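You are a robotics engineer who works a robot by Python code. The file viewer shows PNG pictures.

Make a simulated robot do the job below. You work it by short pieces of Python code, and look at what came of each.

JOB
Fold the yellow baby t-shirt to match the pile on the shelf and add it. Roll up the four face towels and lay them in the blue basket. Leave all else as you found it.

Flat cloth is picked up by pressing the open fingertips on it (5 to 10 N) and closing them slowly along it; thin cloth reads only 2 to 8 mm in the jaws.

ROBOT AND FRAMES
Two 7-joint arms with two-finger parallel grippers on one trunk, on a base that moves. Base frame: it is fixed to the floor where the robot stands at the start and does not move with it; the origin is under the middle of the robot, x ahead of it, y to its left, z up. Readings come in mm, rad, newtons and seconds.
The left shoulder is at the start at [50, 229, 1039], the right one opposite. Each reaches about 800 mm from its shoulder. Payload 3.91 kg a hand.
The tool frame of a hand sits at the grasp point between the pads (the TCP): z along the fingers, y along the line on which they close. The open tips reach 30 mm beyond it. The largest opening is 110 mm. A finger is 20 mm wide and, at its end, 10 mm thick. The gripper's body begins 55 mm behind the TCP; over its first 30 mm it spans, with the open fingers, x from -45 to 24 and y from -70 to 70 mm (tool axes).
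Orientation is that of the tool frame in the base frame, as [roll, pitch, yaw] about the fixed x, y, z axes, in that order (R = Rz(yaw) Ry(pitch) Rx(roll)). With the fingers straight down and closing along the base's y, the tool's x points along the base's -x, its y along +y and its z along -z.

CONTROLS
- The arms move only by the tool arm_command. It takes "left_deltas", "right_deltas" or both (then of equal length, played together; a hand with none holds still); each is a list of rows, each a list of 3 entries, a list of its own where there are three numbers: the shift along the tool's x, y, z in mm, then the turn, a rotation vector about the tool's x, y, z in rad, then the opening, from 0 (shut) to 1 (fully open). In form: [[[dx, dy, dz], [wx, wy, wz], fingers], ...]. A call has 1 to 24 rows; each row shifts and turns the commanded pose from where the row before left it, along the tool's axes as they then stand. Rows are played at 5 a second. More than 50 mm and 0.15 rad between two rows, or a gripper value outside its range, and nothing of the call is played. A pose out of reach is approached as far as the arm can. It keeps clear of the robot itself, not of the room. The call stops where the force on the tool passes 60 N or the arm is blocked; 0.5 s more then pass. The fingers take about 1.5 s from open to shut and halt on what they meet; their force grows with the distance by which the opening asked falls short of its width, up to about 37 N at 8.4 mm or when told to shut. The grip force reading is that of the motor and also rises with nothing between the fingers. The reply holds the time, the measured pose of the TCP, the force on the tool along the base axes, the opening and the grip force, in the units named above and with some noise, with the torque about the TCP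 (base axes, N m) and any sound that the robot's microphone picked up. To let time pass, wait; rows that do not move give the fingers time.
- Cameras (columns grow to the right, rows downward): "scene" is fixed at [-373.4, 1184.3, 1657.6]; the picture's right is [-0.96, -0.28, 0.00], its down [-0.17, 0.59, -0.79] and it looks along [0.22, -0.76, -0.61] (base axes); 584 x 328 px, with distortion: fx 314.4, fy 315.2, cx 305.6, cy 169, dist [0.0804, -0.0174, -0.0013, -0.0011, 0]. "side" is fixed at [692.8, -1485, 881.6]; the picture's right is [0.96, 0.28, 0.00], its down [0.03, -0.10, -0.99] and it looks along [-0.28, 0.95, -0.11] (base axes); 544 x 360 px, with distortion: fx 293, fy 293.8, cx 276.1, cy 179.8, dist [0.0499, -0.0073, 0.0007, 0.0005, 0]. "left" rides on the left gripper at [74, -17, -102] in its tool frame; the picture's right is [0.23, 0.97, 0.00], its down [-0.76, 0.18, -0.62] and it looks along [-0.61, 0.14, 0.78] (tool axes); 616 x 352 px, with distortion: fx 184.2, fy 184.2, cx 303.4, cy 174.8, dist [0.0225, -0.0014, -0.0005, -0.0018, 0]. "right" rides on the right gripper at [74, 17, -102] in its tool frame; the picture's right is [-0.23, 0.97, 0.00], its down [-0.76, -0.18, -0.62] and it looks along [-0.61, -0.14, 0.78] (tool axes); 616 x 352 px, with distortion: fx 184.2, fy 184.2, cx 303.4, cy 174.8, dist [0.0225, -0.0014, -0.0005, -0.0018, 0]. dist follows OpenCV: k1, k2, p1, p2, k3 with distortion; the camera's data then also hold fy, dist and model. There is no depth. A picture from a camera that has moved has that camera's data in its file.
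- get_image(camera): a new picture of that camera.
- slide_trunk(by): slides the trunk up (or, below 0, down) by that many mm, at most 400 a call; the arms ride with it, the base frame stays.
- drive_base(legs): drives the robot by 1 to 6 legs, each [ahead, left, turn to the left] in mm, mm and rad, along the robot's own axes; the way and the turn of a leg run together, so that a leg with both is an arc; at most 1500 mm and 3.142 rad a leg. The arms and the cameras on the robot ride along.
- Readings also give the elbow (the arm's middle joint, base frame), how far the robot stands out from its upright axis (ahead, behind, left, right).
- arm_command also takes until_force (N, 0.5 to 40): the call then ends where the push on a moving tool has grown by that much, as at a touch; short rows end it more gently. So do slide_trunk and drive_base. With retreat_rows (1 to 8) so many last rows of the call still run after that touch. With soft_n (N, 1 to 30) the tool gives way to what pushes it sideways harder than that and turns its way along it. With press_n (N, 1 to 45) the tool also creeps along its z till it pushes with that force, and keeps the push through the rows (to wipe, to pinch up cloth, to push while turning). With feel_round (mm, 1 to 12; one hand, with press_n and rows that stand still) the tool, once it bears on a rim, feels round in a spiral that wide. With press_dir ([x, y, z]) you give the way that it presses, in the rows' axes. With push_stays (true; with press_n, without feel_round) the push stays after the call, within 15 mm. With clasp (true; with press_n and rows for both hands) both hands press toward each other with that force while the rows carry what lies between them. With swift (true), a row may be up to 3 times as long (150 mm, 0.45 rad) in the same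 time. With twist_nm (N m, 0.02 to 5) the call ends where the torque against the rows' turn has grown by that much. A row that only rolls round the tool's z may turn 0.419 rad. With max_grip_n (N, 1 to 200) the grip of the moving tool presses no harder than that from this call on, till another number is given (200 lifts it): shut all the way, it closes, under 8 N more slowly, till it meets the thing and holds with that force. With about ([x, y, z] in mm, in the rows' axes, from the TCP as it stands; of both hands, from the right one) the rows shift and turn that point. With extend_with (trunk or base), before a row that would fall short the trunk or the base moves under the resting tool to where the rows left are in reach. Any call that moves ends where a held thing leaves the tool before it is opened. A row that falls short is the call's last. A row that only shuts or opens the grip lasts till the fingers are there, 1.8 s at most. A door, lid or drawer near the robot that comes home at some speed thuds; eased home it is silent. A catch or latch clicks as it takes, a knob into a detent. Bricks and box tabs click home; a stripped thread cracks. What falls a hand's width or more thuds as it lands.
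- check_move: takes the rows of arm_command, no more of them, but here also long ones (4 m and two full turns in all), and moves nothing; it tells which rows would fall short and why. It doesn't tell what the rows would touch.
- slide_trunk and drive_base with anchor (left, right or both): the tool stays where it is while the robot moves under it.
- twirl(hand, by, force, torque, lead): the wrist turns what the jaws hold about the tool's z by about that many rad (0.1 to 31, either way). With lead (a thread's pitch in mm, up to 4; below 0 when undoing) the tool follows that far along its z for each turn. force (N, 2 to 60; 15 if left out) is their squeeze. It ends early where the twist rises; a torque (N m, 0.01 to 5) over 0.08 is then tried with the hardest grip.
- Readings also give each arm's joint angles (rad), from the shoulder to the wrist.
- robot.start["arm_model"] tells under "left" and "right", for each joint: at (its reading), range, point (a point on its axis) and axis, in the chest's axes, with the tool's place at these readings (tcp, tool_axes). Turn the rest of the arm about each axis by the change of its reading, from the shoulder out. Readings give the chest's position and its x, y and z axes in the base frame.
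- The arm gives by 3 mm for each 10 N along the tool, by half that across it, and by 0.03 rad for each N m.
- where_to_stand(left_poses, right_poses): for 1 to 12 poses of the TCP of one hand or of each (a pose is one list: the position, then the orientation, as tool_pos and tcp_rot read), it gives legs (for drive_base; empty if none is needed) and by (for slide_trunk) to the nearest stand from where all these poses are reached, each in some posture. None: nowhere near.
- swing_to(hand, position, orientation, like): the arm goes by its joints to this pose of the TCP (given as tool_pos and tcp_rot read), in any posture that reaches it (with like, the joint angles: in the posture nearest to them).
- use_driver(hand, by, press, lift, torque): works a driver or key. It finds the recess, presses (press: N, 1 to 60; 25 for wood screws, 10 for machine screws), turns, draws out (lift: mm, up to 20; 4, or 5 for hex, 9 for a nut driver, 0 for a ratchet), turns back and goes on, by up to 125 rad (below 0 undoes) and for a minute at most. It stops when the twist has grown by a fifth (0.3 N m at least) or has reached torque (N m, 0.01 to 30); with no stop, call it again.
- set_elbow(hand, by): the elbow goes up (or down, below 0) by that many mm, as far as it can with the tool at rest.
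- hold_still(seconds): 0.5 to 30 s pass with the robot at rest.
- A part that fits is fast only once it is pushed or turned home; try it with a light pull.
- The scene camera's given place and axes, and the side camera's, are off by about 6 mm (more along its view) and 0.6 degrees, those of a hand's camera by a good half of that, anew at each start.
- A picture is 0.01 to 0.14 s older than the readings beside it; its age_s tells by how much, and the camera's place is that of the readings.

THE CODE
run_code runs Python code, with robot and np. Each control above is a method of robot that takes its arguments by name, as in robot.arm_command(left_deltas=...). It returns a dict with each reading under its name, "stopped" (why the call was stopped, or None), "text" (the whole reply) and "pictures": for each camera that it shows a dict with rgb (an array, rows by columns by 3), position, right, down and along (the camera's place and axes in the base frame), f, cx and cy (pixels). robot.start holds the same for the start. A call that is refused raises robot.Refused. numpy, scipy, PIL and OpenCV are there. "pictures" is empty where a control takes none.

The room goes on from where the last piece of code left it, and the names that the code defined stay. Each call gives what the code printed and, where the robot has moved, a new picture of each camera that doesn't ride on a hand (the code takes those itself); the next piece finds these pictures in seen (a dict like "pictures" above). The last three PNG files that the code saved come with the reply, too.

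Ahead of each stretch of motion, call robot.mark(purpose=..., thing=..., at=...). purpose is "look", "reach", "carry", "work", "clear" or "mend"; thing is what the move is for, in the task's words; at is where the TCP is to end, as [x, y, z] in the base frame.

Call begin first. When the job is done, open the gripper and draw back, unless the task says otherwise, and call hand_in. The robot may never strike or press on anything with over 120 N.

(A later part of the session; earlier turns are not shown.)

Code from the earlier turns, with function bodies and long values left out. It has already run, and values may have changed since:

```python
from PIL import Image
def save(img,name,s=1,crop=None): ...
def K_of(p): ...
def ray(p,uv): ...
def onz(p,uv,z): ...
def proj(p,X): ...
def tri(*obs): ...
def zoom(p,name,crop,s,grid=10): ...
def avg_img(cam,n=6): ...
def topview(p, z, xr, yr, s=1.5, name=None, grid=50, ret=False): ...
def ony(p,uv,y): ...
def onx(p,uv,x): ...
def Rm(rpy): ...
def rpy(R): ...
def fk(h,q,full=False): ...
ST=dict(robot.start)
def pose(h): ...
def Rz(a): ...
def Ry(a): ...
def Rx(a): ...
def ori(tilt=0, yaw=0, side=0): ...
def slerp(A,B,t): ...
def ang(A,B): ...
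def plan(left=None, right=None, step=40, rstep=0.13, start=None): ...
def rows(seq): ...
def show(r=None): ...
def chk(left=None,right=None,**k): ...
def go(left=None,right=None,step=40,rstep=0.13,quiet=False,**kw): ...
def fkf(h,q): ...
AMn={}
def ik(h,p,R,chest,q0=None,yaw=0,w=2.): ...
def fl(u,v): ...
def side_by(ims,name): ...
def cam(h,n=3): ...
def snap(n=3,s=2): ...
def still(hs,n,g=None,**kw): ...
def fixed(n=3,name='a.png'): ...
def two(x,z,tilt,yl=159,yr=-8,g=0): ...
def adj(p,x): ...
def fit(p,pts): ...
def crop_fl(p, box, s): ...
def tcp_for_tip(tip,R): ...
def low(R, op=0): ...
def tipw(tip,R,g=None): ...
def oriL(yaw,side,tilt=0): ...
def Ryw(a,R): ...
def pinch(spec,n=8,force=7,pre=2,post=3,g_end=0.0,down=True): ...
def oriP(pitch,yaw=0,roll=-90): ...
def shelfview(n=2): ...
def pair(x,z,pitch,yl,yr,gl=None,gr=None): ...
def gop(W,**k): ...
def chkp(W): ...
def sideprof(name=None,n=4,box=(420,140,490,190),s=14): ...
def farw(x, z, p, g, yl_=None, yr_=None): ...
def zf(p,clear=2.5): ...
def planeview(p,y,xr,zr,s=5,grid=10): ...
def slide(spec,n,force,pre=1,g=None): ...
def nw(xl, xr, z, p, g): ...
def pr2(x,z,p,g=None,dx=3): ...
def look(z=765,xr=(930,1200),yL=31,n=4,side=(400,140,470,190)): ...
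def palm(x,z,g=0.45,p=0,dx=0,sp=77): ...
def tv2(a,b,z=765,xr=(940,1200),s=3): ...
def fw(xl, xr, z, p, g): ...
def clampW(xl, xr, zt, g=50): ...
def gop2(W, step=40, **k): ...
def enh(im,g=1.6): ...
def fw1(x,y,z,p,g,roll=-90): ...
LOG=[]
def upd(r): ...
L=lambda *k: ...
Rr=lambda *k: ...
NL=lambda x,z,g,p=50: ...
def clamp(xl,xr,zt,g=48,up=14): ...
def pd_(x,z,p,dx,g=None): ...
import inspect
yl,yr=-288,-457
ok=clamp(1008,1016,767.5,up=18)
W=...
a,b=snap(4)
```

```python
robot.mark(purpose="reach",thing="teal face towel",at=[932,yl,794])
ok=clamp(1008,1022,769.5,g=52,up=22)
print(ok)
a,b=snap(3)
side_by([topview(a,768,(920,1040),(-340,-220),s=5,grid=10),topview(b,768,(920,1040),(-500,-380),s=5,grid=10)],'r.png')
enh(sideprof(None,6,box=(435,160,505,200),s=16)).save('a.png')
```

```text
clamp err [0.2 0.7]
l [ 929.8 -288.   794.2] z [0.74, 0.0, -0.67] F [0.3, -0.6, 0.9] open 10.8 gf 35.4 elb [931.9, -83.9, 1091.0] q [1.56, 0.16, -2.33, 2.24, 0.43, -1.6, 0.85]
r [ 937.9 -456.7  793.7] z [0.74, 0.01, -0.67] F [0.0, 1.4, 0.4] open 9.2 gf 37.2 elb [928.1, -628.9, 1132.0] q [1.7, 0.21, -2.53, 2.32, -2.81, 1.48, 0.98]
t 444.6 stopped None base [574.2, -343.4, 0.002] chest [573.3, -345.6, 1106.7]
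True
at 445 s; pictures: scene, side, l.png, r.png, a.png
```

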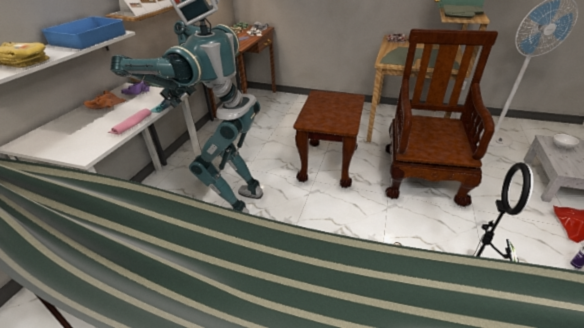

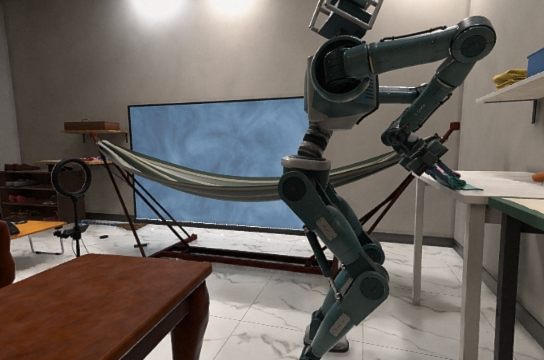

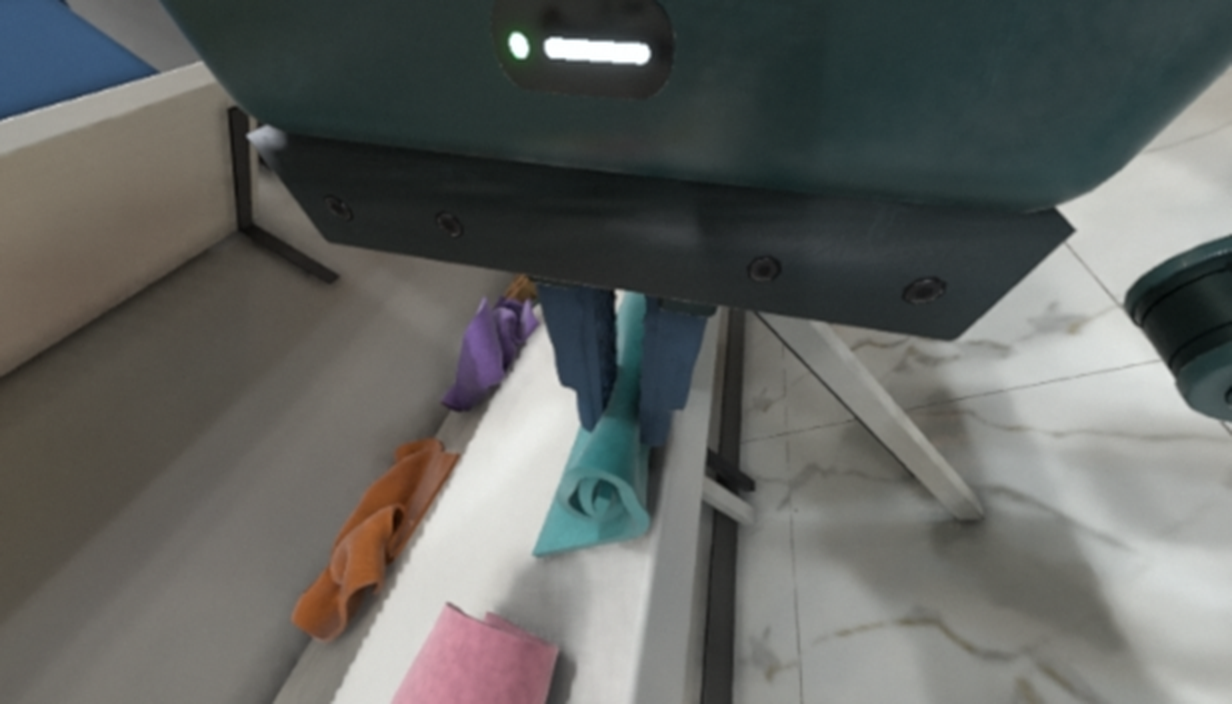

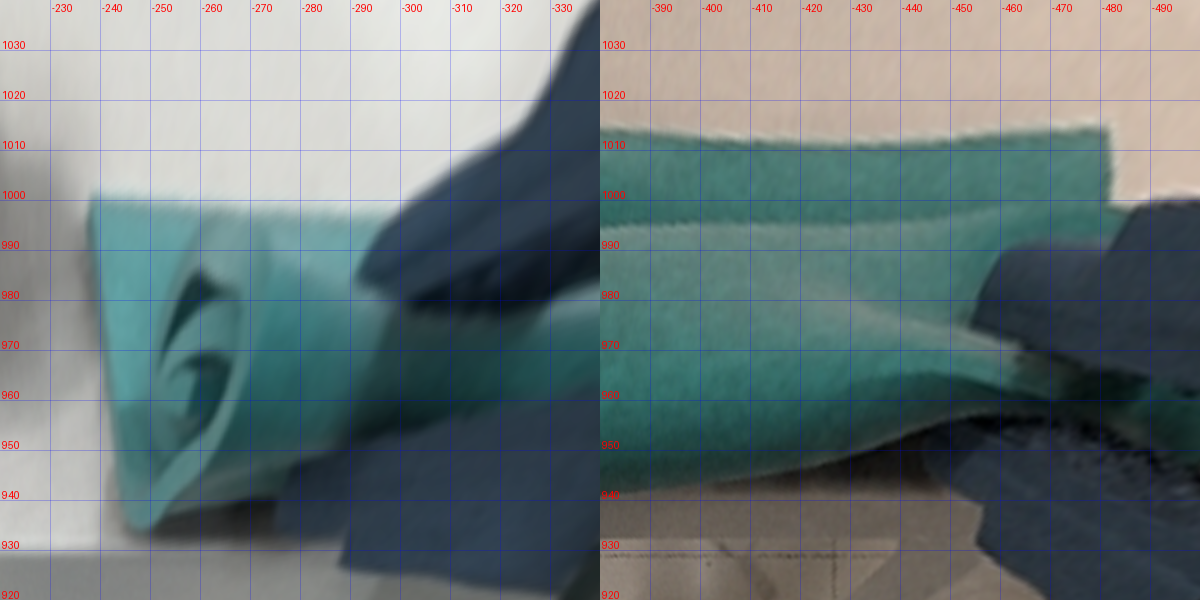

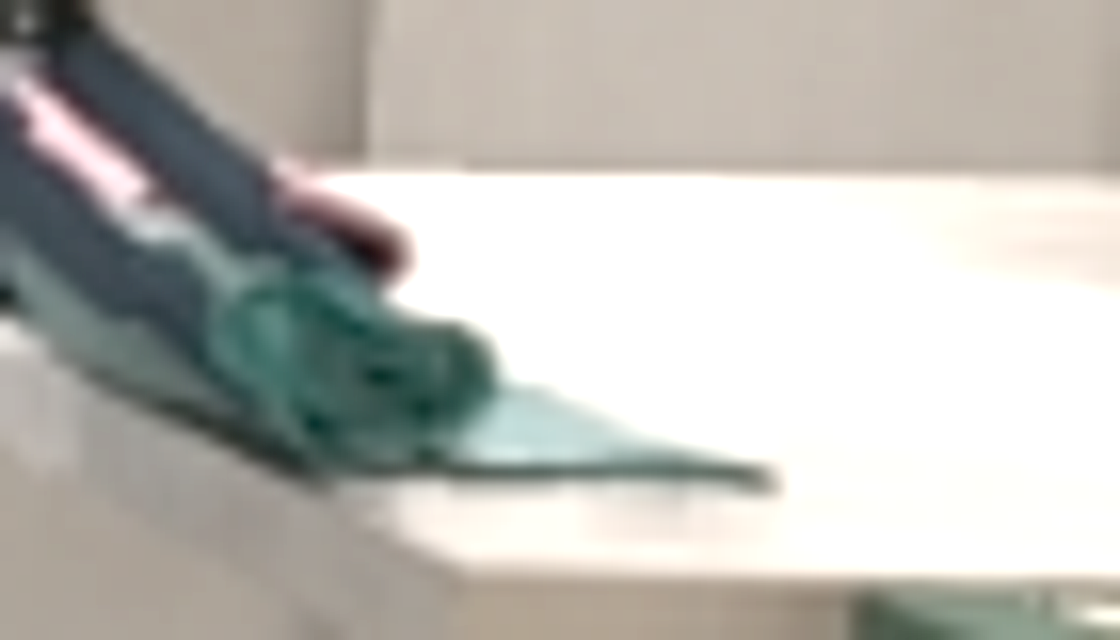

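```python
W=[pr2(962,782,24,dx=8),pr2(973,787,0,dx=8),pr2(983,785,-24,dx=8),pr2(989,778,-46,dx=8),fw(995,1003,773,-42,20),fw(1025,1033,770,-28,22),fw(1040,1048,792,-14,42),pr2(1008,806,0,g=80/110,dx=8)]
chkp(W)
robot.mark(purpose="work",thing="teal face towel",at=W[-1][0][0].round().tolist())
gop(W,step=[10,10,10,10,4,9,15,20],rstep=0.145)
a,b=snap(4)
side_by([topview(a,768,(930,1100),(-380,-200),s=3.5,grid=20),topview(b,768,(930,1100),(-540,-360),s=3.5,grid=20)],'r.png')
side_by([enh(crop_fl(a,(520,430,720,570),7)),enh(sideprof(None,6,box=(455,165,505,200),s=14))],'a.png')
```

```text
every row is in reach
left rows 21 err [-0.4  0.4  0.5] ang 0.01
right rows 21 err [0.  0.  0.3] ang 0.004
l [1007.6 -287.6  836.5] z [0.01, 0.0, -1.0] F [0.5, 0.2, 0.9] open 80.1 gf 0.0 elb [918.1, -29.1, 1152.2] q [1.76, 0.35, -2.06, 1.73, 1.68, -1.13, -0.25]
r [1016.  -457.   836.3] z [0.0, -0.0, -1.0] F [-0.8, 0.0, -0.3] open 79.6 gf 0.0 elb [902.0, -690.8, 1177.1] q [1.86, 0.44, -2.2, 1.77, -1.38, 1.03, -0.37]
t 449.3 stopped None base [574.2, -343.4, 0.002] chest [573.0, -345.4, 1105.5]
at 449 s; pictures: scene, side, l.png, r.png, a.png
```

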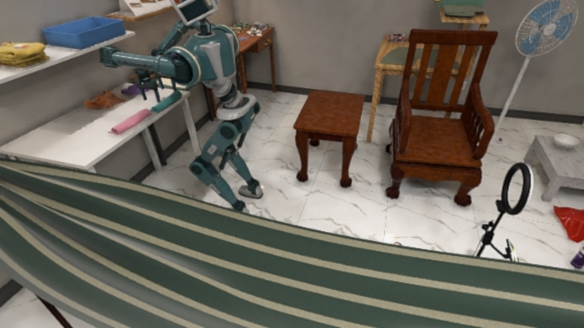

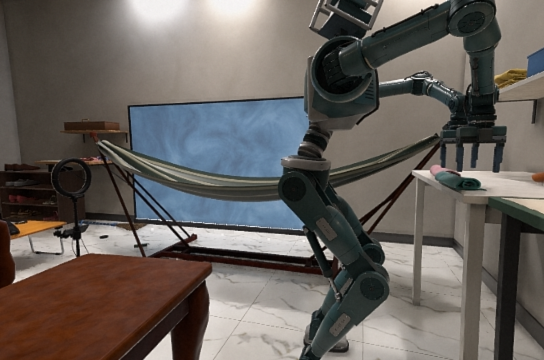

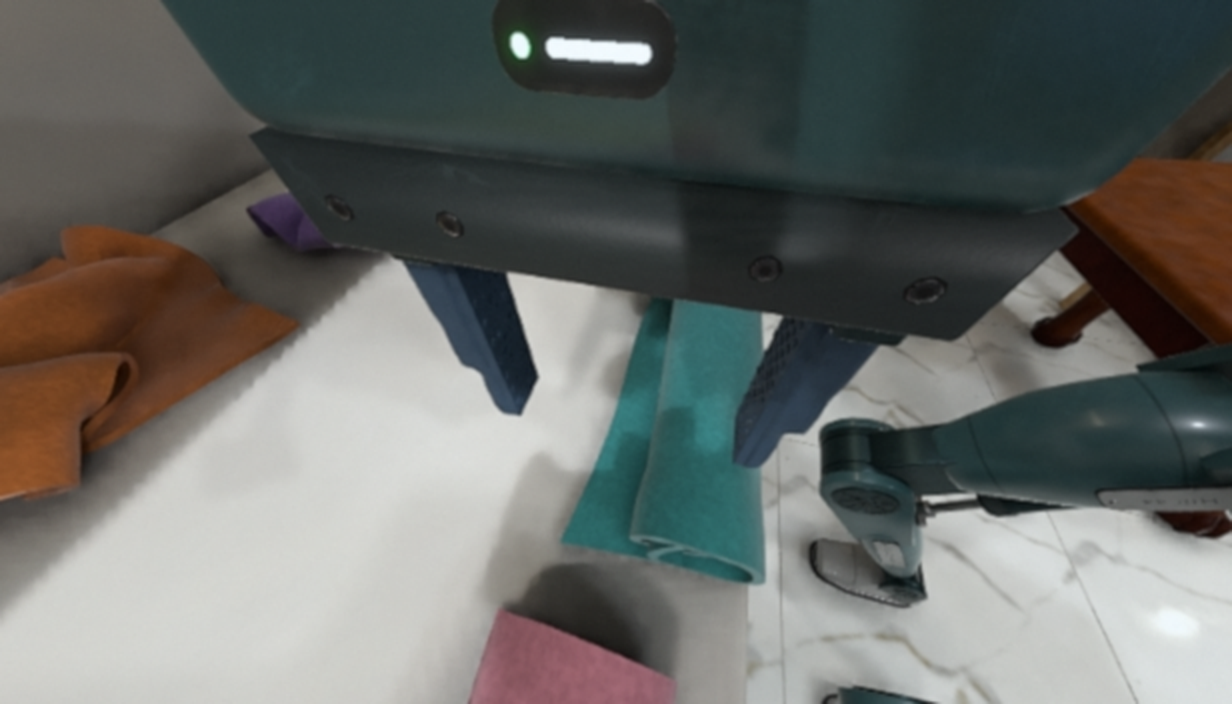

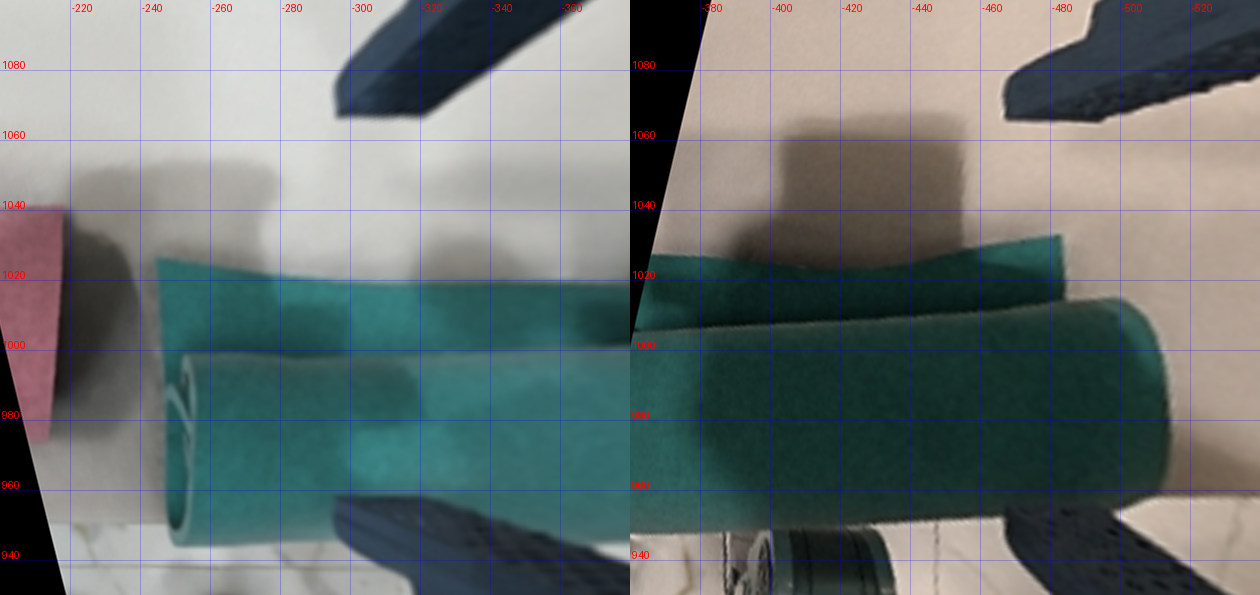

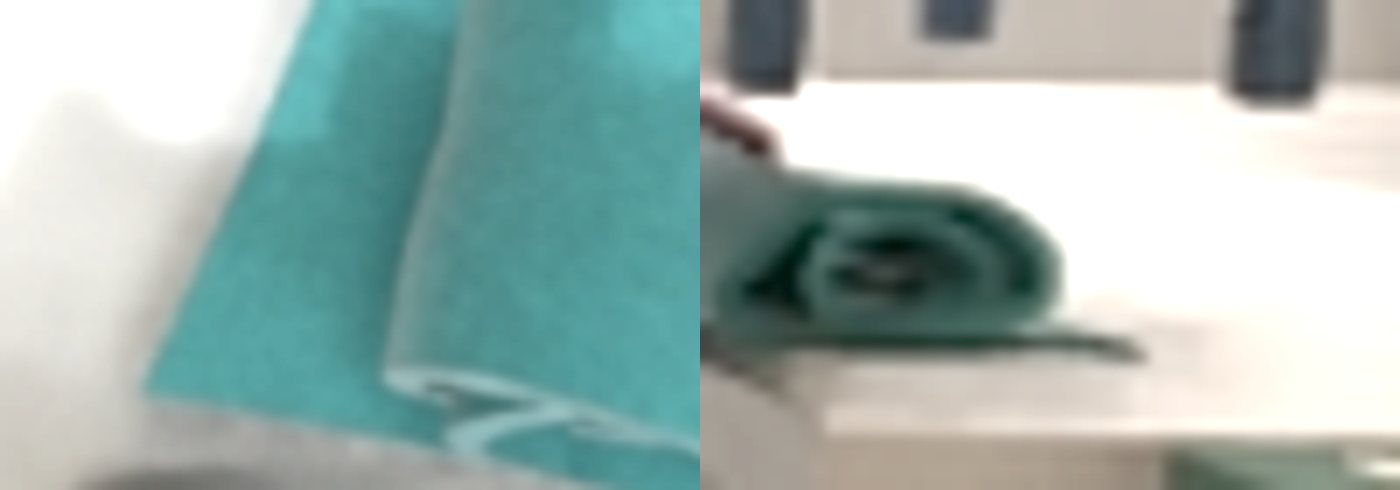

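```python
robot.mark(purpose="reach",thing="teal face towel",at=[932,yl,794])
ok=clamp(979,988,769.5,g=52,up=30)
print(ok)
a,b=snap(3)
enh(sideprof(None,6,box=(435,160,505,200),s=16)).save('a.png')
R0=oriP(0)
def pose6(p,R):
    from scipy.spatial.transform import Rotation as Ro
    return [float(v) for v in p]+Ro.from_matrix(R).as_euler('xyz').tolist()
r=robot.where_to_stand(left_poses=[pose6((1385,-247,1165),R0),pose6((1385,-247,1310),R0),pose6((1240,-247,1310),R0)],right_poses=[pose6((1392,-416,1165),R0),pose6((1392,-416,1310),R0),pose6((1240,-416,1310),R0)])
print(r['text'])
```

```text
clamp err [0.2 0.5]
l [ 930.  -288.1  794.6] z [0.74, -0.0, -0.67] F [0.2, 0.3, 0.9] open 8.8 gf 35.8 elb [932.1, -86.0, 1093.9] q [1.57, 0.14, -2.33, 2.24, 0.43, -1.6, 0.86]
r [ 937.2 -457.   794.6] z [0.74, 0.0, -0.67] F [-0.1, 0.6, 0.0] open 8.6 gf 36.5 elb [927.1, -633.0, 1127.9] q [1.7, 0.23, -2.52, 2.33, -2.81, 1.49, 0.96]
t 454.0 stopped None base [574.2, -343.4, 0.002] chest [573.0, -345.4, 1106.5]
True
legs: None
by: None
at 454 s; pictures: scene, side, l.png, r.png, a.png
```

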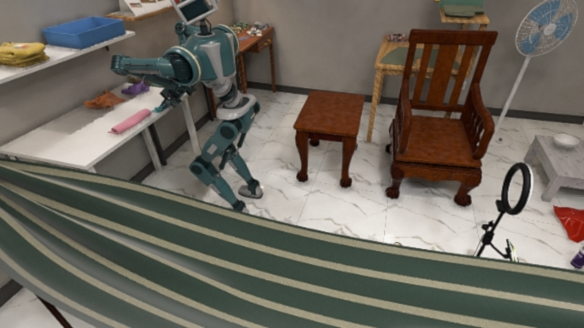

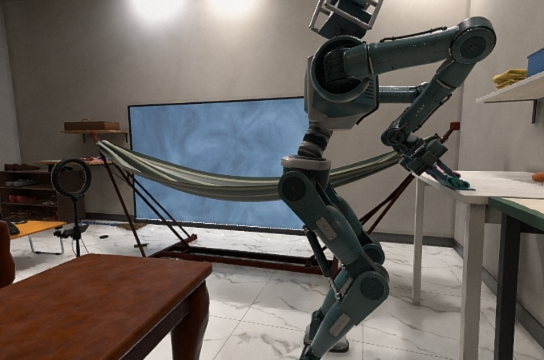

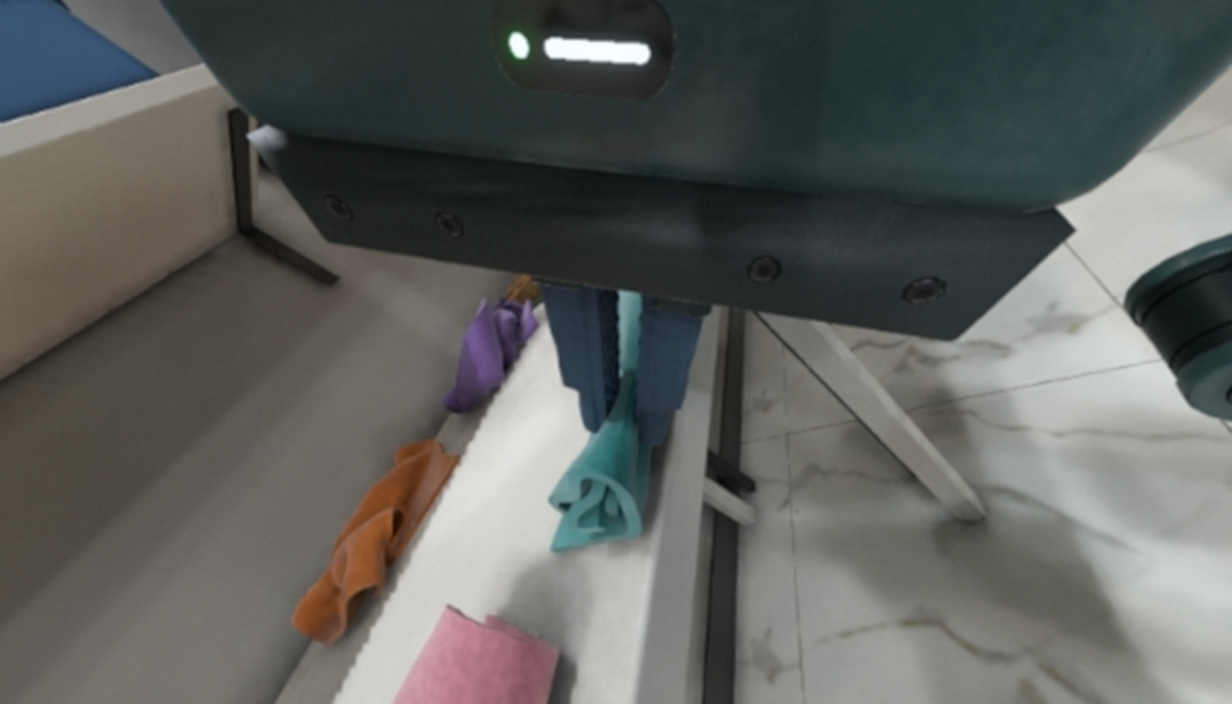

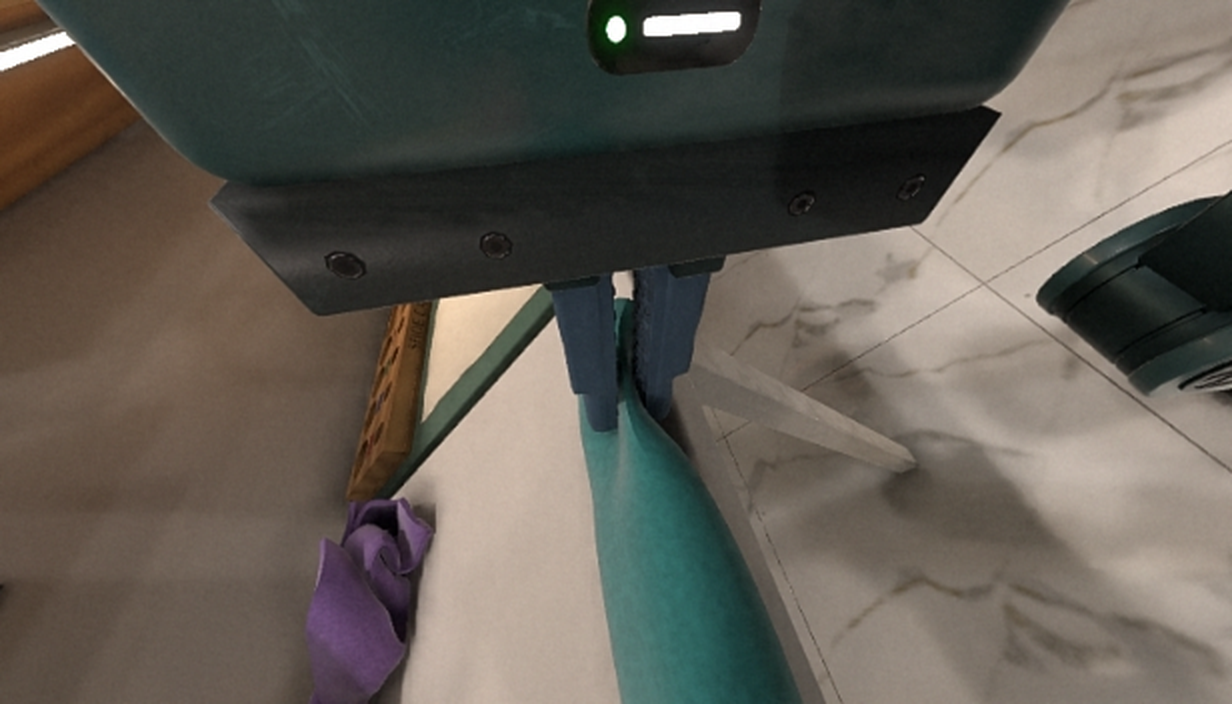

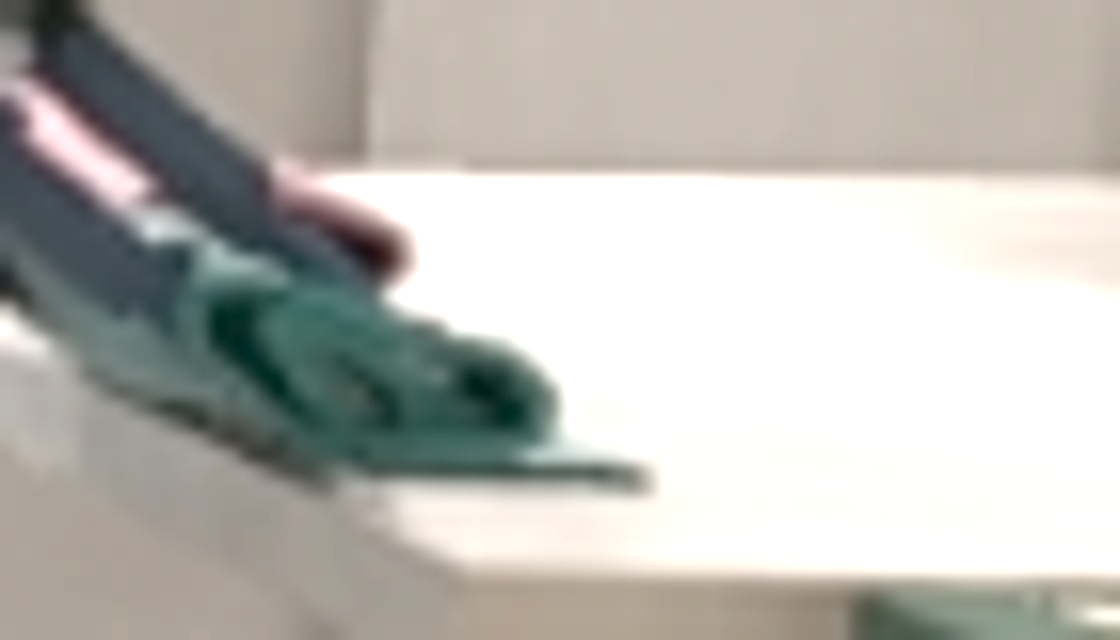

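```python
for p in (0,15,30,45):
    R0=oriP(p)
    for (x,z) in ((1385,1150),(1300,1280),(1250,1150)):
        tl=tcp_for_tip((x,-247,z),R0);tr=tcp_for_tip((x+7,-416,z),R0)
        r=robot.where_to_stand(left_poses=[pose6(tl,R0)],right_poses=[pose6(tr,R0)])
        print(p,x,z,r['text'].replace('\n',' '))
print(LOG[-1])
```

```text
0 1385 1150 legs: None by: None
0 1300 1280 legs: None by: None
0 1250 1150 legs: [[225.0, 150.0, 0.0]] by: 0.0
15 1385 1150 legs: None by: None
15 1300 1280 legs: None by: None
15 1250 1150 legs: [[150.0, 75.0, 0.0]] by: 100.0
30 1385 1150 legs: [[225.0, 150.0, 0.0]] by: 0.0
30 1300 1280 legs: [[150.0, 75.0, 0.0]] by: 100.0
30 1250 1150 legs: [[150.0, 75.0, 0.0]] by: 0.0
45 1385 1150 legs: [[150.0, 75.0, 0.0]] by: 100.0
45 1300 1280 legs: [[150.0, 75.0, 0.0]] by: 100.0
45 1250 1150 legs: [[75.0, 0.0, 0.0]] by: 0.0
t: 454.0
left_tool_pos: [930.0, -288.1, 794.6]
left_tcp_rot: [2.309, -0.002, 1.567]
left_contact_force: [0.2, 0.3, 0.9]
left_mean force: [0.16, 0.31, 1.01]
left_ft_torque: [-0.04, 0.17, 0.04]
left_opening: 8.8
left_grip_force: 35.8
left_joint angles: [1.574, 0.145, -2.334, 2.241, 0.428, -1.599, 0.859]
left_elbow: [932.1, -86.0, 1093.9]
right_tool_pos: [937.2, -457.0, 794.6]
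right_tcp_rot: [2.308, -0.002, 1.574]
right_contact_force: [-0.1, 0.6, 0.0]
right_mean force: [-0.16, 0.48, -0.06]
right_ft_torque: [0.02, 0.02, -0.01]
right_opening: 8.6
right_grip_force: 36.5
right_joint angles: [1.695, 0.227, -2.515, 2.325, -2.813, 1.492, 0.96]
right_elbow: [927.1, -633.0, 1127.9]
left joints allow a turn about the tool's z of: [4.189, -3.665]
right joints allow a turn about the tool's z of: [2.094, -4.014]
trunk travel left (down, up): [-326.0, 177.0]
robot x, y, heading: [574.2, -343.4, 0.002]
stands out: [420.0, 300.0, 330.0, 360.0]
chest position: [573.0, -345.4, 1106.5]
chest axes: [[1.0, -0.0013, 0.0], [0.0013, 1.0, 0.0], [0.0, 0.0, 1.0]]
stops so far: 1
at 454 s; pictures: scene, side
```

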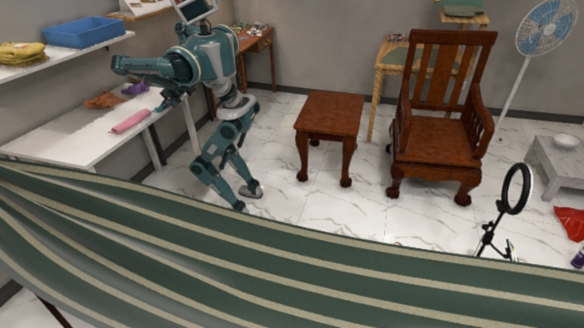

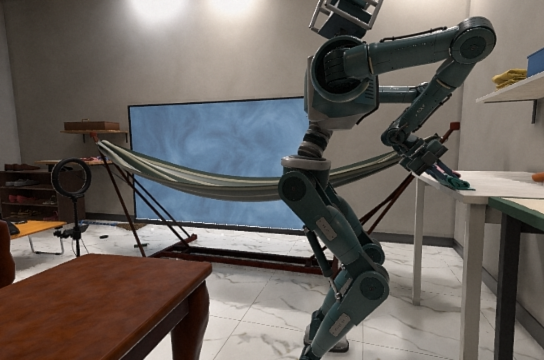

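```python
def feas(bx,cz,path,by=-345,yl_=-247,yr_=-416,verbose=False):
    out=[]
    for h,y in (('left',yl_),('right',yr_)):
        q=np.array(ST[h+'_joint angles']);es=[]
        for (x,z,p) in path:
            R=oriP(p);q,e,el=ik(h,tcp_for_tip((x,y,z),R),R,np.array([bx,by,cz]),q0=q,w=1.0)
            es.append(e)
            if verbose: print(h,(x,z,p),round(e,1),np.round(q,2),el.round())
        out.append(es[-1])
    return np.round(out,1)
for bx in (700,760,800):
  for cz in (1200,1280):
    print('base',bx,'chest',cz)
    for p in (0,10,20,30,40):
        s=''
        for (x,z) in ((1385,1150),(1335,1150),(1290,1150),(1250,1150),(1250,1270)):
            path=[(bx+450,cz-200,48),(bx+480,1260,45),((bx+480+x)/2,1260,(45+p)/2),(x,z,p)]
            s+=str(feas(bx,cz,path))+' '
        print('  p',p,s)
```

```text
base 700 chest 1200
  p 0 [50.2 55.1] [10.1 15.5] [0. 0.] [0. 0.] [0. 0.] 
  p 10 [18.6 23.9] [0. 0.] [0. 0.] [0. 0.] [0. 0.] 
  p 20 [0. 0.] [0. 0.] [0. 0.] [0. 0.] [0. 0.] 
  p 30 [0. 0.] [0. 0.] [0. 0.] [0. 0.] [0. 0.] 
  p 40 [0. 0.] [0. 0.] [0. 0.] [0. 0.] [0. 0.] 
base 700 chest 1280
  p 0 [36.6 41.7] [0.  1.2] [0. 0.] [0. 0.] [0. 0.] 
  p 10 [ 4.9 10.3] [0. 0.] [0. 0.] [0. 0.] [0. 0.] 
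  p 20 [0. 0.] [0. 0.] [0. 0.] [0. 0.] [0. 0.] 
  p 30 [0. 0.] [0. 0.] [0. 0.] [0. 0.] [0. 0.] 
  p 40 [0. 0.] [0. 0.] [0. 0.] [0. 0.] [0. 0.] 
base 760 chest 1200
  p 0 [2.1 7.5] [0. 0.] [0. 0.] [0. 0.] [0. 0.] 
  p 10 [0. 0.] [0. 0.] [0. 0.] [0. 0.] [0. 0.] 
  p 20 [0. 0.] [0. 0.] [0. 0.] [0. 0.] [0. 0.] 
  p 30 [0. 0.] [0. 0.] [0. 0.] [0. 0.] [0. 0.] 
  p 40 [0. 0.] [0. 0.] [0. 0.] [0. 0.] [0. 0.] 
base 760 chest 1280
  p 0 [0. 0.] [0. 0.] [0. 0.] [0. 0.] [0. 0.] 
  p 10 [0. 0.] [0. 0.] [0. 0.] [0. 0.] [0. 0.] 
  p 20 [0. 0.] [0. 0.] [0. 0.] [0. 0.] [0. 0.] 
  p 30 [0. 0.] [0. 0.] [0. 0.] [0. 0.] [0. 0.] 
  p 40 [0. 0.] [0. 0.] [0. 0.] [0. 0.] [0. 0.] 
base 800 chest 1200
  p 0 [0. 0.] [0. 0.] [0. 0.] [0. 0.] [0. 0.] 
  p 10 [0. 0.] [0. 0.] [0. 0.] [0. 0.] [0. 0.] 
  p 20 [0. 0.] [0. 0.] [0. 0.] [0. 0.] [0. 0.] 
  p 30 [0. 0.] [0. 0.] [0. 0.] [0. 0.] [0. 0.] 
  p 40 [0. 0.] [0. 0.] [0. 0.] [0. 0.] [0. 0.] 
base 800 chest 1280
  p 0 [0. 0.] [0. 0.] [0. 0.] [0. 0.] [0. 0.] 
  p 10 [0. 0.] [0. 0.] [0. 0.] [0. 0.] [0. 0.] 
  p 20 [0. 0.] [0. 0.] [0. 0.] [0. 0.] [0. 0.] 
  p 30 [0. 0.] [0. 0.] [0. 0.] [0. 0.] [0. 0.] 
  p 40 [0. 0.] [0. 0.] [0. 0.] [0. 0.] [0. 0.]
at 454 s; pictures: none, as the robot has not moved
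```

```python
for bx,cz in ((770,1107),(760,1200),(750,1260)):
    print(bx,cz)
    path=[(bx+380,cz-330,48),(bx+430,cz-150,48),(bx+450,1280,45),(1300,1280,30),(1385,1265,15),(1385,1145,12),(1250,1145,5)]
    print(feas(bx,cz,path,verbose=True))
print(AMn['left']['rng'].T,AMn['right']['rng'].T)
```

```text
770 1107
left (1150, 777, 48) 0.0 [ 1.6  0.2 -2.4  2.3  0.3 -1.6  0.9] [1124.  -51. 1106.]
left (1200, 957, 48) 0.0 [ 2.1  0.5 -2.   2.4  0.9 -1.4  0.5] [1067.   22. 1235.]
left (1220, 1280, 45) 0.0 [ 2.4  0.5 -1.5  1.7  1.7 -1.7 -0.4] [ 999.   23. 1320.]
left (1300, 1280, 30) 0.0 [ 2.3  0.3 -1.5  1.1  1.7 -1.8 -0.7] [1040.  -40. 1313.]
left (1385, 1265, 15) 26.6 [ 2.2 -0.1 -1.6  0.1  1.7 -1.9 -1.3] [1065. -179. 1287.]
left (1385, 1145, 12) 0.0 [ 2.   0.1 -1.6  0.6  1.7 -1.8 -1. ] [1099. -109. 1243.]
left (1250, 1145, 5) 0.0 [ 2.1  0.4 -1.5  1.4  1.9 -1.9 -0.6] [1074.  -15. 1255.]
right (1150, 777, 48) 0.0 [ 1.6  0.1 -2.4  2.3 -2.7  1.6  0.9] [1130. -597. 1117.]
right (1200, 957, 48) 0.0 [ 2.1  0.4 -2.   2.4 -2.2  1.4  0.5] [1078. -678. 1245.]
right (1220, 1280, 45) 0.0 [ 2.4  0.5 -1.5  1.7 -1.5  1.7 -0.3] [1006. -690. 1327.]
right (1300, 1280, 30) 0.0 [ 2.3  0.2 -1.5  1.1 -1.4  1.8 -0.7] [1044. -628. 1315.]
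right (1385, 1265, 15) 31.9 [ 2.2 -0.2 -1.6  0.1 -1.4  1.9 -1.2] [1063. -499. 1286.]
right (1385, 1145, 12) 0.0 [ 2.  -0.  -1.6  0.5 -1.4  1.8 -1. ] [1098. -552. 1244.]
right (1250, 1145, 5) 0.0 [ 2.1  0.3 -1.5  1.3 -1.2  1.9 -0.5] [1078. -653. 1261.]
[0. 0.]
760 1200
left (1140, 870, 48) 0.0 [ 1.6  0.2 -2.4  2.3  0.3 -1.6  0.9] [1114.  -51. 1199.]
left (1190, 1050, 48) 0.0 [ 2.1  0.5 -2.   2.4  0.9 -1.4  0.5] [1057.   22. 1328.]
left (1210, 1280, 45) 0.0 [ 2.4  0.6 -1.6  2.   1.6 -1.5 -0.2] [ 997.   44. 1390.]
left (1300, 1280, 30) 0.0 [ 2.2  0.4 -1.6  1.4  1.7 -1.6 -0.6] [1041.   -4. 1375.]
left (1385, 1265, 15) 0.0 [ 2.1  0.  -1.6  0.5  1.7 -1.8 -1.1] [1082. -131. 1349.]
left (1385, 1145, 12) 0.0 [ 1.9  0.2 -1.7  0.9  1.7 -1.6 -0.9] [1101.  -74. 1299.]
left (1250, 1145, 5) 0.0 [ 2.   0.5 -1.6  1.5  1.9 -1.7 -0.5] [1073.    4. 1315.]
right (1140, 870, 48) 0.0 [ 1.6  0.1 -2.4  2.3 -2.7  1.6  0.9] [1120. -597. 1210.]
right (1190, 1050, 48) 0.0 [ 2.1  0.4 -2.   2.4 -2.2  1.4  0.5] [1068. -678. 1338.]
right (1210, 1280, 45) 0.0 [ 2.4  0.5 -1.6  1.9 -1.6  1.6 -0.1] [1007. -710. 1398.]
right (1300, 1280, 30) 0.0 [ 2.2  0.4 -1.6  1.4 -1.5  1.6 -0.5] [1048. -664. 1378.]
right (1385, 1265, 15) 0.1 [ 2.1 -0.1 -1.6  0.3 -1.4  1.8 -1.1] [1079. -522. 1346.]
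right (1385, 1145, 12) 0.0 [ 1.9  0.1 -1.6  0.8 -1.4  1.6 -0.9] [1104. -593. 1298.]
right (1250, 1145, 5) 0.0 [ 2.   0.4 -1.6  1.5 -1.3  1.7 -0.5] [1082. -672. 1315.]
[0. 0.]
750 1260
left (1130, 930, 48) 0.0 [ 1.6  0.2 -2.4  2.3  0.3 -1.6  0.9] [1104.  -51. 1259.]
left (1180, 1110, 48) 0.0 [ 2.1  0.5 -2.   2.4  0.9 -1.4  0.5] [1047.   22. 1388.]
left (1200, 1280, 45) 0.0 [ 2.3  0.6 -1.7  2.1  1.5 -1.5 -0.1] [ 994.   49. 1437.]
left (1300, 1280, 30) 0.0 [ 2.2  0.5 -1.7  1.6  1.6 -1.5 -0.5] [1039.    7. 1416.]
left (1385, 1265, 15) 0.0 [ 2.   0.1 -1.7  0.7  1.7 -1.6 -1. ] [1083.  -98. 1386.]
left (1385, 1145, 12) 0.0 [ 1.8  0.2 -1.7  0.9  1.7 -1.5 -0.9] [1098.  -69. 1334.]
left (1250, 1145, 5) 0.0 [ 1.9  0.5 -1.7  1.6  1.8 -1.6 -0.5] [1070.    7. 1353.]
right (1130, 930, 48) 0.0 [ 1.6  0.1 -2.4  2.3 -2.7  1.6  0.9] [1110. -597. 1270.]
right (1180, 1110, 48) 0.0 [ 2.1  0.4 -2.   2.4 -2.2  1.4  0.5] [1058. -678. 1398.]
right (1200, 1280, 45) 0.0 [ 2.3  0.5 -1.7  2.1 -1.7  1.5 -0. ] [1005. -714. 1446.]
right (1300, 1280, 30) 0.0 [ 2.1  0.4 -1.7  1.5 -1.5  1.5 -0.5] [1047. -675. 1419.]
right (1385, 1265, 15) 0.0 [ 2.   0.  -1.7  0.6 -1.4  1.6 -1. ] [1084. -566. 1384.]
right (1385, 1145, 12) 0.0 [ 1.8  0.1 -1.7  0.9 -1.4  1.5 -0.8] [1101. -597. 1332.]
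right (1250, 1145, 5) 0.0 [ 1.9  0.4 -1.7  1.5 -1.4  1.6 -0.5] [1079. -675. 1352.]
[0. 0.]
[[-1.2 -0.4 -2.6  0.  -2.9 -2.  -3. ]
 [ 3.   2.6  2.6  2.5  2.9  2.   3. ]] [[-1.2 -0.4 -2.6  0.  -2.9 -2.  -3. ]
 [ 3.   2.6  2.6  2.5  2.9  2.   3. ]]
at 454 s; pictures: none, as the robot has not moved
```

```python
S=avg_img('scene',4)
Image.fromarray(S['rgb']).crop((30,0,190,70)).resize((1440,630),Image.BICUBIC).save('a.png')
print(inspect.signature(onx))
for uv in ((106,15.5),(133,20),(43,29),(92,16.5),(122,20),(79,36)):
    print(uv,[onx(S,uv,x).round() for x in (1447,1420,1250,1218)])
```

```text
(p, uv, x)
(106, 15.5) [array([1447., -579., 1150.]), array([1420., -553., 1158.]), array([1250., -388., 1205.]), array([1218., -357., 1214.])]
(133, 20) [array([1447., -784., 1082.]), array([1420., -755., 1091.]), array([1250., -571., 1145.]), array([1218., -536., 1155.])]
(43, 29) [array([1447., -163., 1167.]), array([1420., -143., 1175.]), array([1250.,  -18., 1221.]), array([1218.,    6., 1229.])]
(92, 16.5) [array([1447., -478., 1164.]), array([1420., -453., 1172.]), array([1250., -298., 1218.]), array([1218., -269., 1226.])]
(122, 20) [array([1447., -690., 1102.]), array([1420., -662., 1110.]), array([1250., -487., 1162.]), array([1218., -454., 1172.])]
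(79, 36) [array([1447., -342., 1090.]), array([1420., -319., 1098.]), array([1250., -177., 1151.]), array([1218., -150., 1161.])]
at 454 s; pictures: a.png
```

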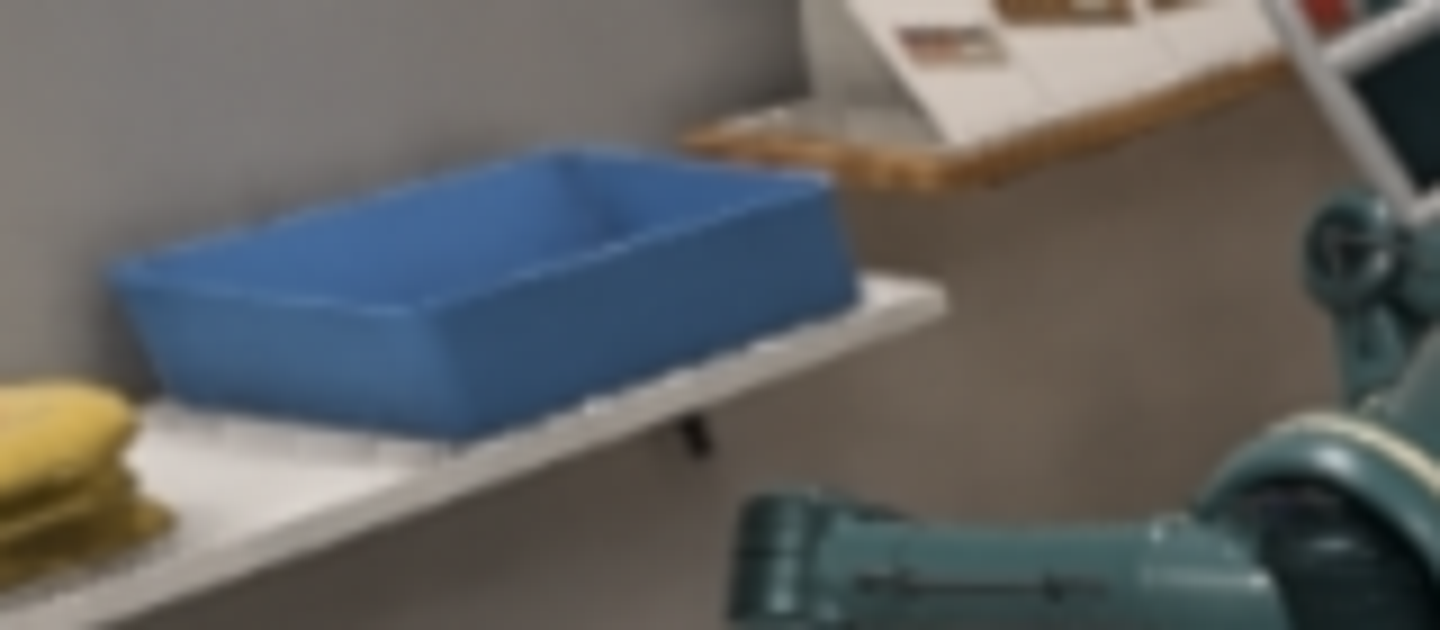

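```python
W=[pr2(960,795,46,dx=8)]
yl,yr=-280,-449
W+=[pr2(990,900,44,dx=7)]
yl,yr=-265,-434
W+=[pr2(1030,1160,40,dx=6)]
chkp(W)
robot.mark(purpose="carry",thing="teal face towel",at=[1380,-247,1180])
gop(W,step=[15,35,45])
r=upd(robot.slide_trunk(by=130));show()
a,b=snap(2)
```

```text
every row is in reach
left rows 12 err [-0.8 -0.4 -1. ] ang 0.004
right rows 12 err [-0.1  0.2 -1.5] ang 0.006
l [1009.9 -265.4 1182. ] z [0.65, -0.0, -0.76] F [0.2, -0.3, 0.6] open 8.8 gf 35.2 elb [818.8, 26.0, 1300.0] q [2.36, 0.54, -1.68, 1.95, 1.62, -1.49, -0.17]
r [1016.6 -433.8 1181.5] z [0.65, -0.0, -0.76] F [-0.3, 0.9, 0.4] open 8.4 gf 36.6 elb [788.1, -714.0, 1329.0] q [2.52, 0.52, -1.88, 1.94, -1.43, 1.33, -0.21]
t 457.5 stopped None base [574.2, -343.4, 0.002] chest [573.1, -345.6, 1106.0]
l [1010.7 -264.8 1310.9] z [0.65, -0.0, -0.76] F [0.8, 0.4, 0.3] open 8.8 gf 35.3 elb [820.0, 26.9, 1429.9] q [2.36, 0.55, -1.68, 1.96, 1.61, -1.49, -0.17]
r [1017.  -433.4 1311.4] z [0.64, -0.01, -0.77] F [0.4, 0.9, 0.1] open 8.4 gf 36.1 elb [788.1, -713.9, 1460.1] q [2.52, 0.52, -1.88, 1.94, -1.43, 1.33, -0.21]
t 460.0 stopped None base [574.2, -343.4, 0.002] chest [573.4, -345.2, 1236.4]
at 461 s; pictures: scene, side, l.png, r.png
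```

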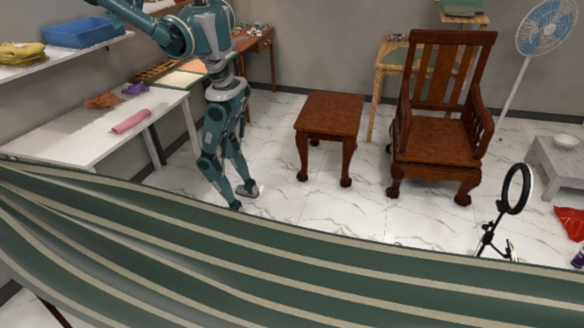

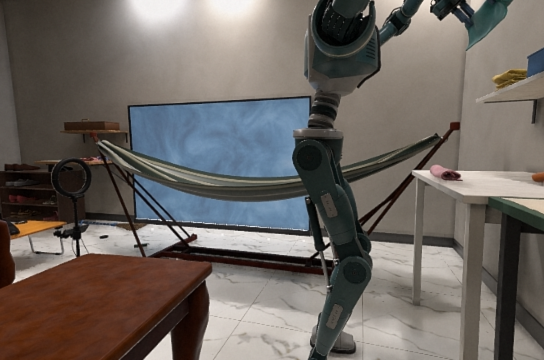

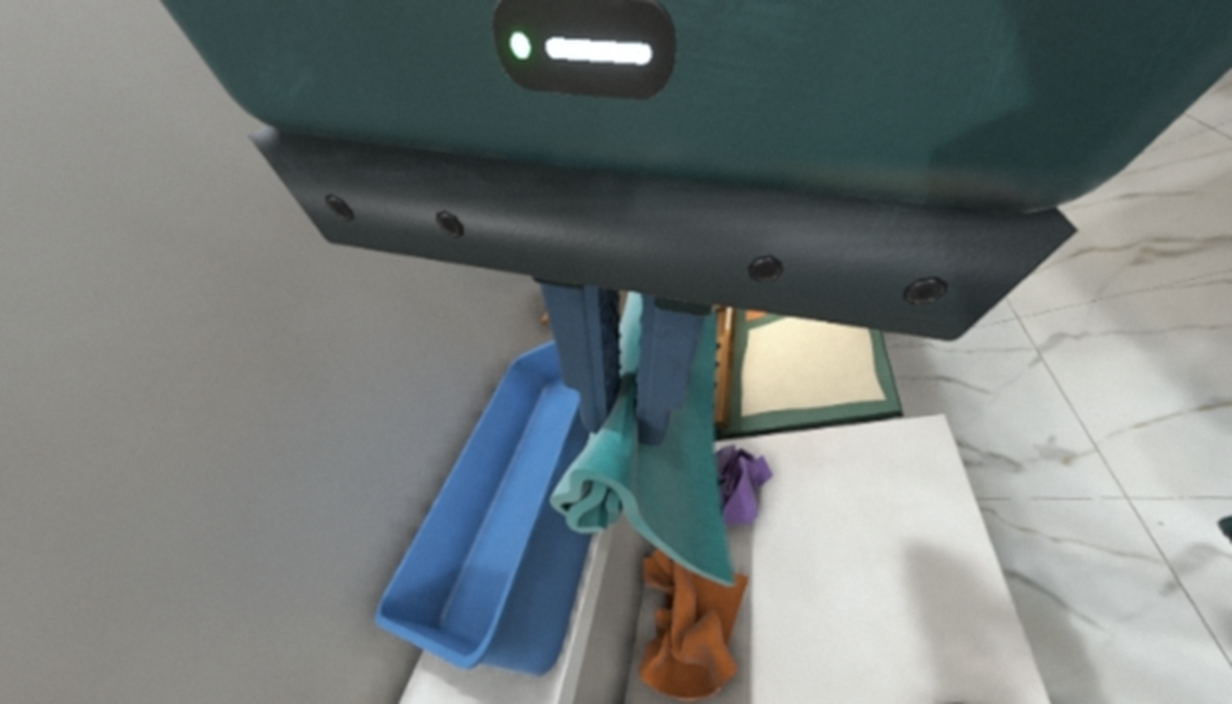

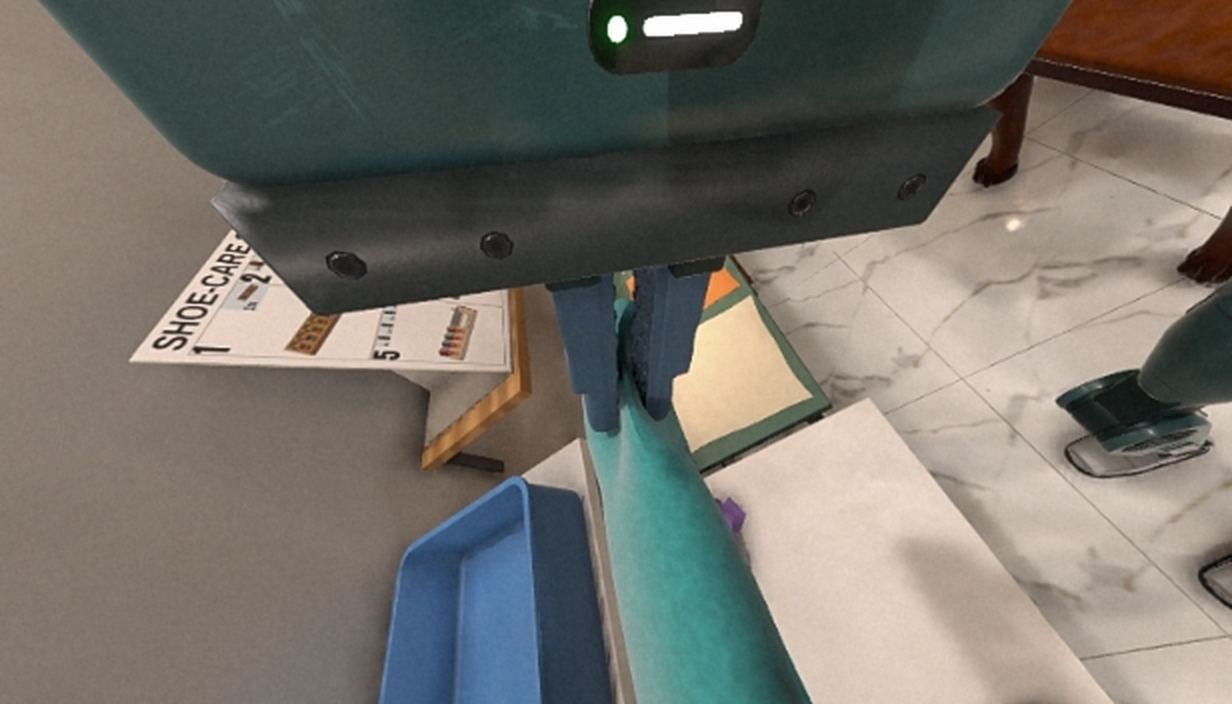

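```python
D=avg_img('side',3)
print(ony(D,(467,50),-460).round(),ony(D,(467,50),-230).round())
r=upd(robot.drive_base(legs=[[171,18,0]]));show()
a1,b1=snap(3)
```

```text
[ 968. -460. 1161.] [1030. -230. 1223.]
l [1183.4 -246.5 1311.6] z [0.65, 0.0, -0.76] F [0.6, 0.0, 1.0] open 8.8 gf 35.4 elb [991.9, 45.0, 1430.0] q [2.36, 0.55, -1.68, 1.95, 1.62, -1.49, -0.17]
r [1190.  -414.7 1312.2] z [0.65, -0.0, -0.76] F [0.1, 0.7, -0.4] open 8.4 gf 36.1 elb [961.3, -694.9, 1459.8] q [2.53, 0.52, -1.88, 1.94, -1.43, 1.33, -0.21]
t 462.5 stopped None base [745.0, -324.1, 0.003] chest [746.1, -327.5, 1236.4]
at 464 s; pictures: scene, side, l.png, r.png
```

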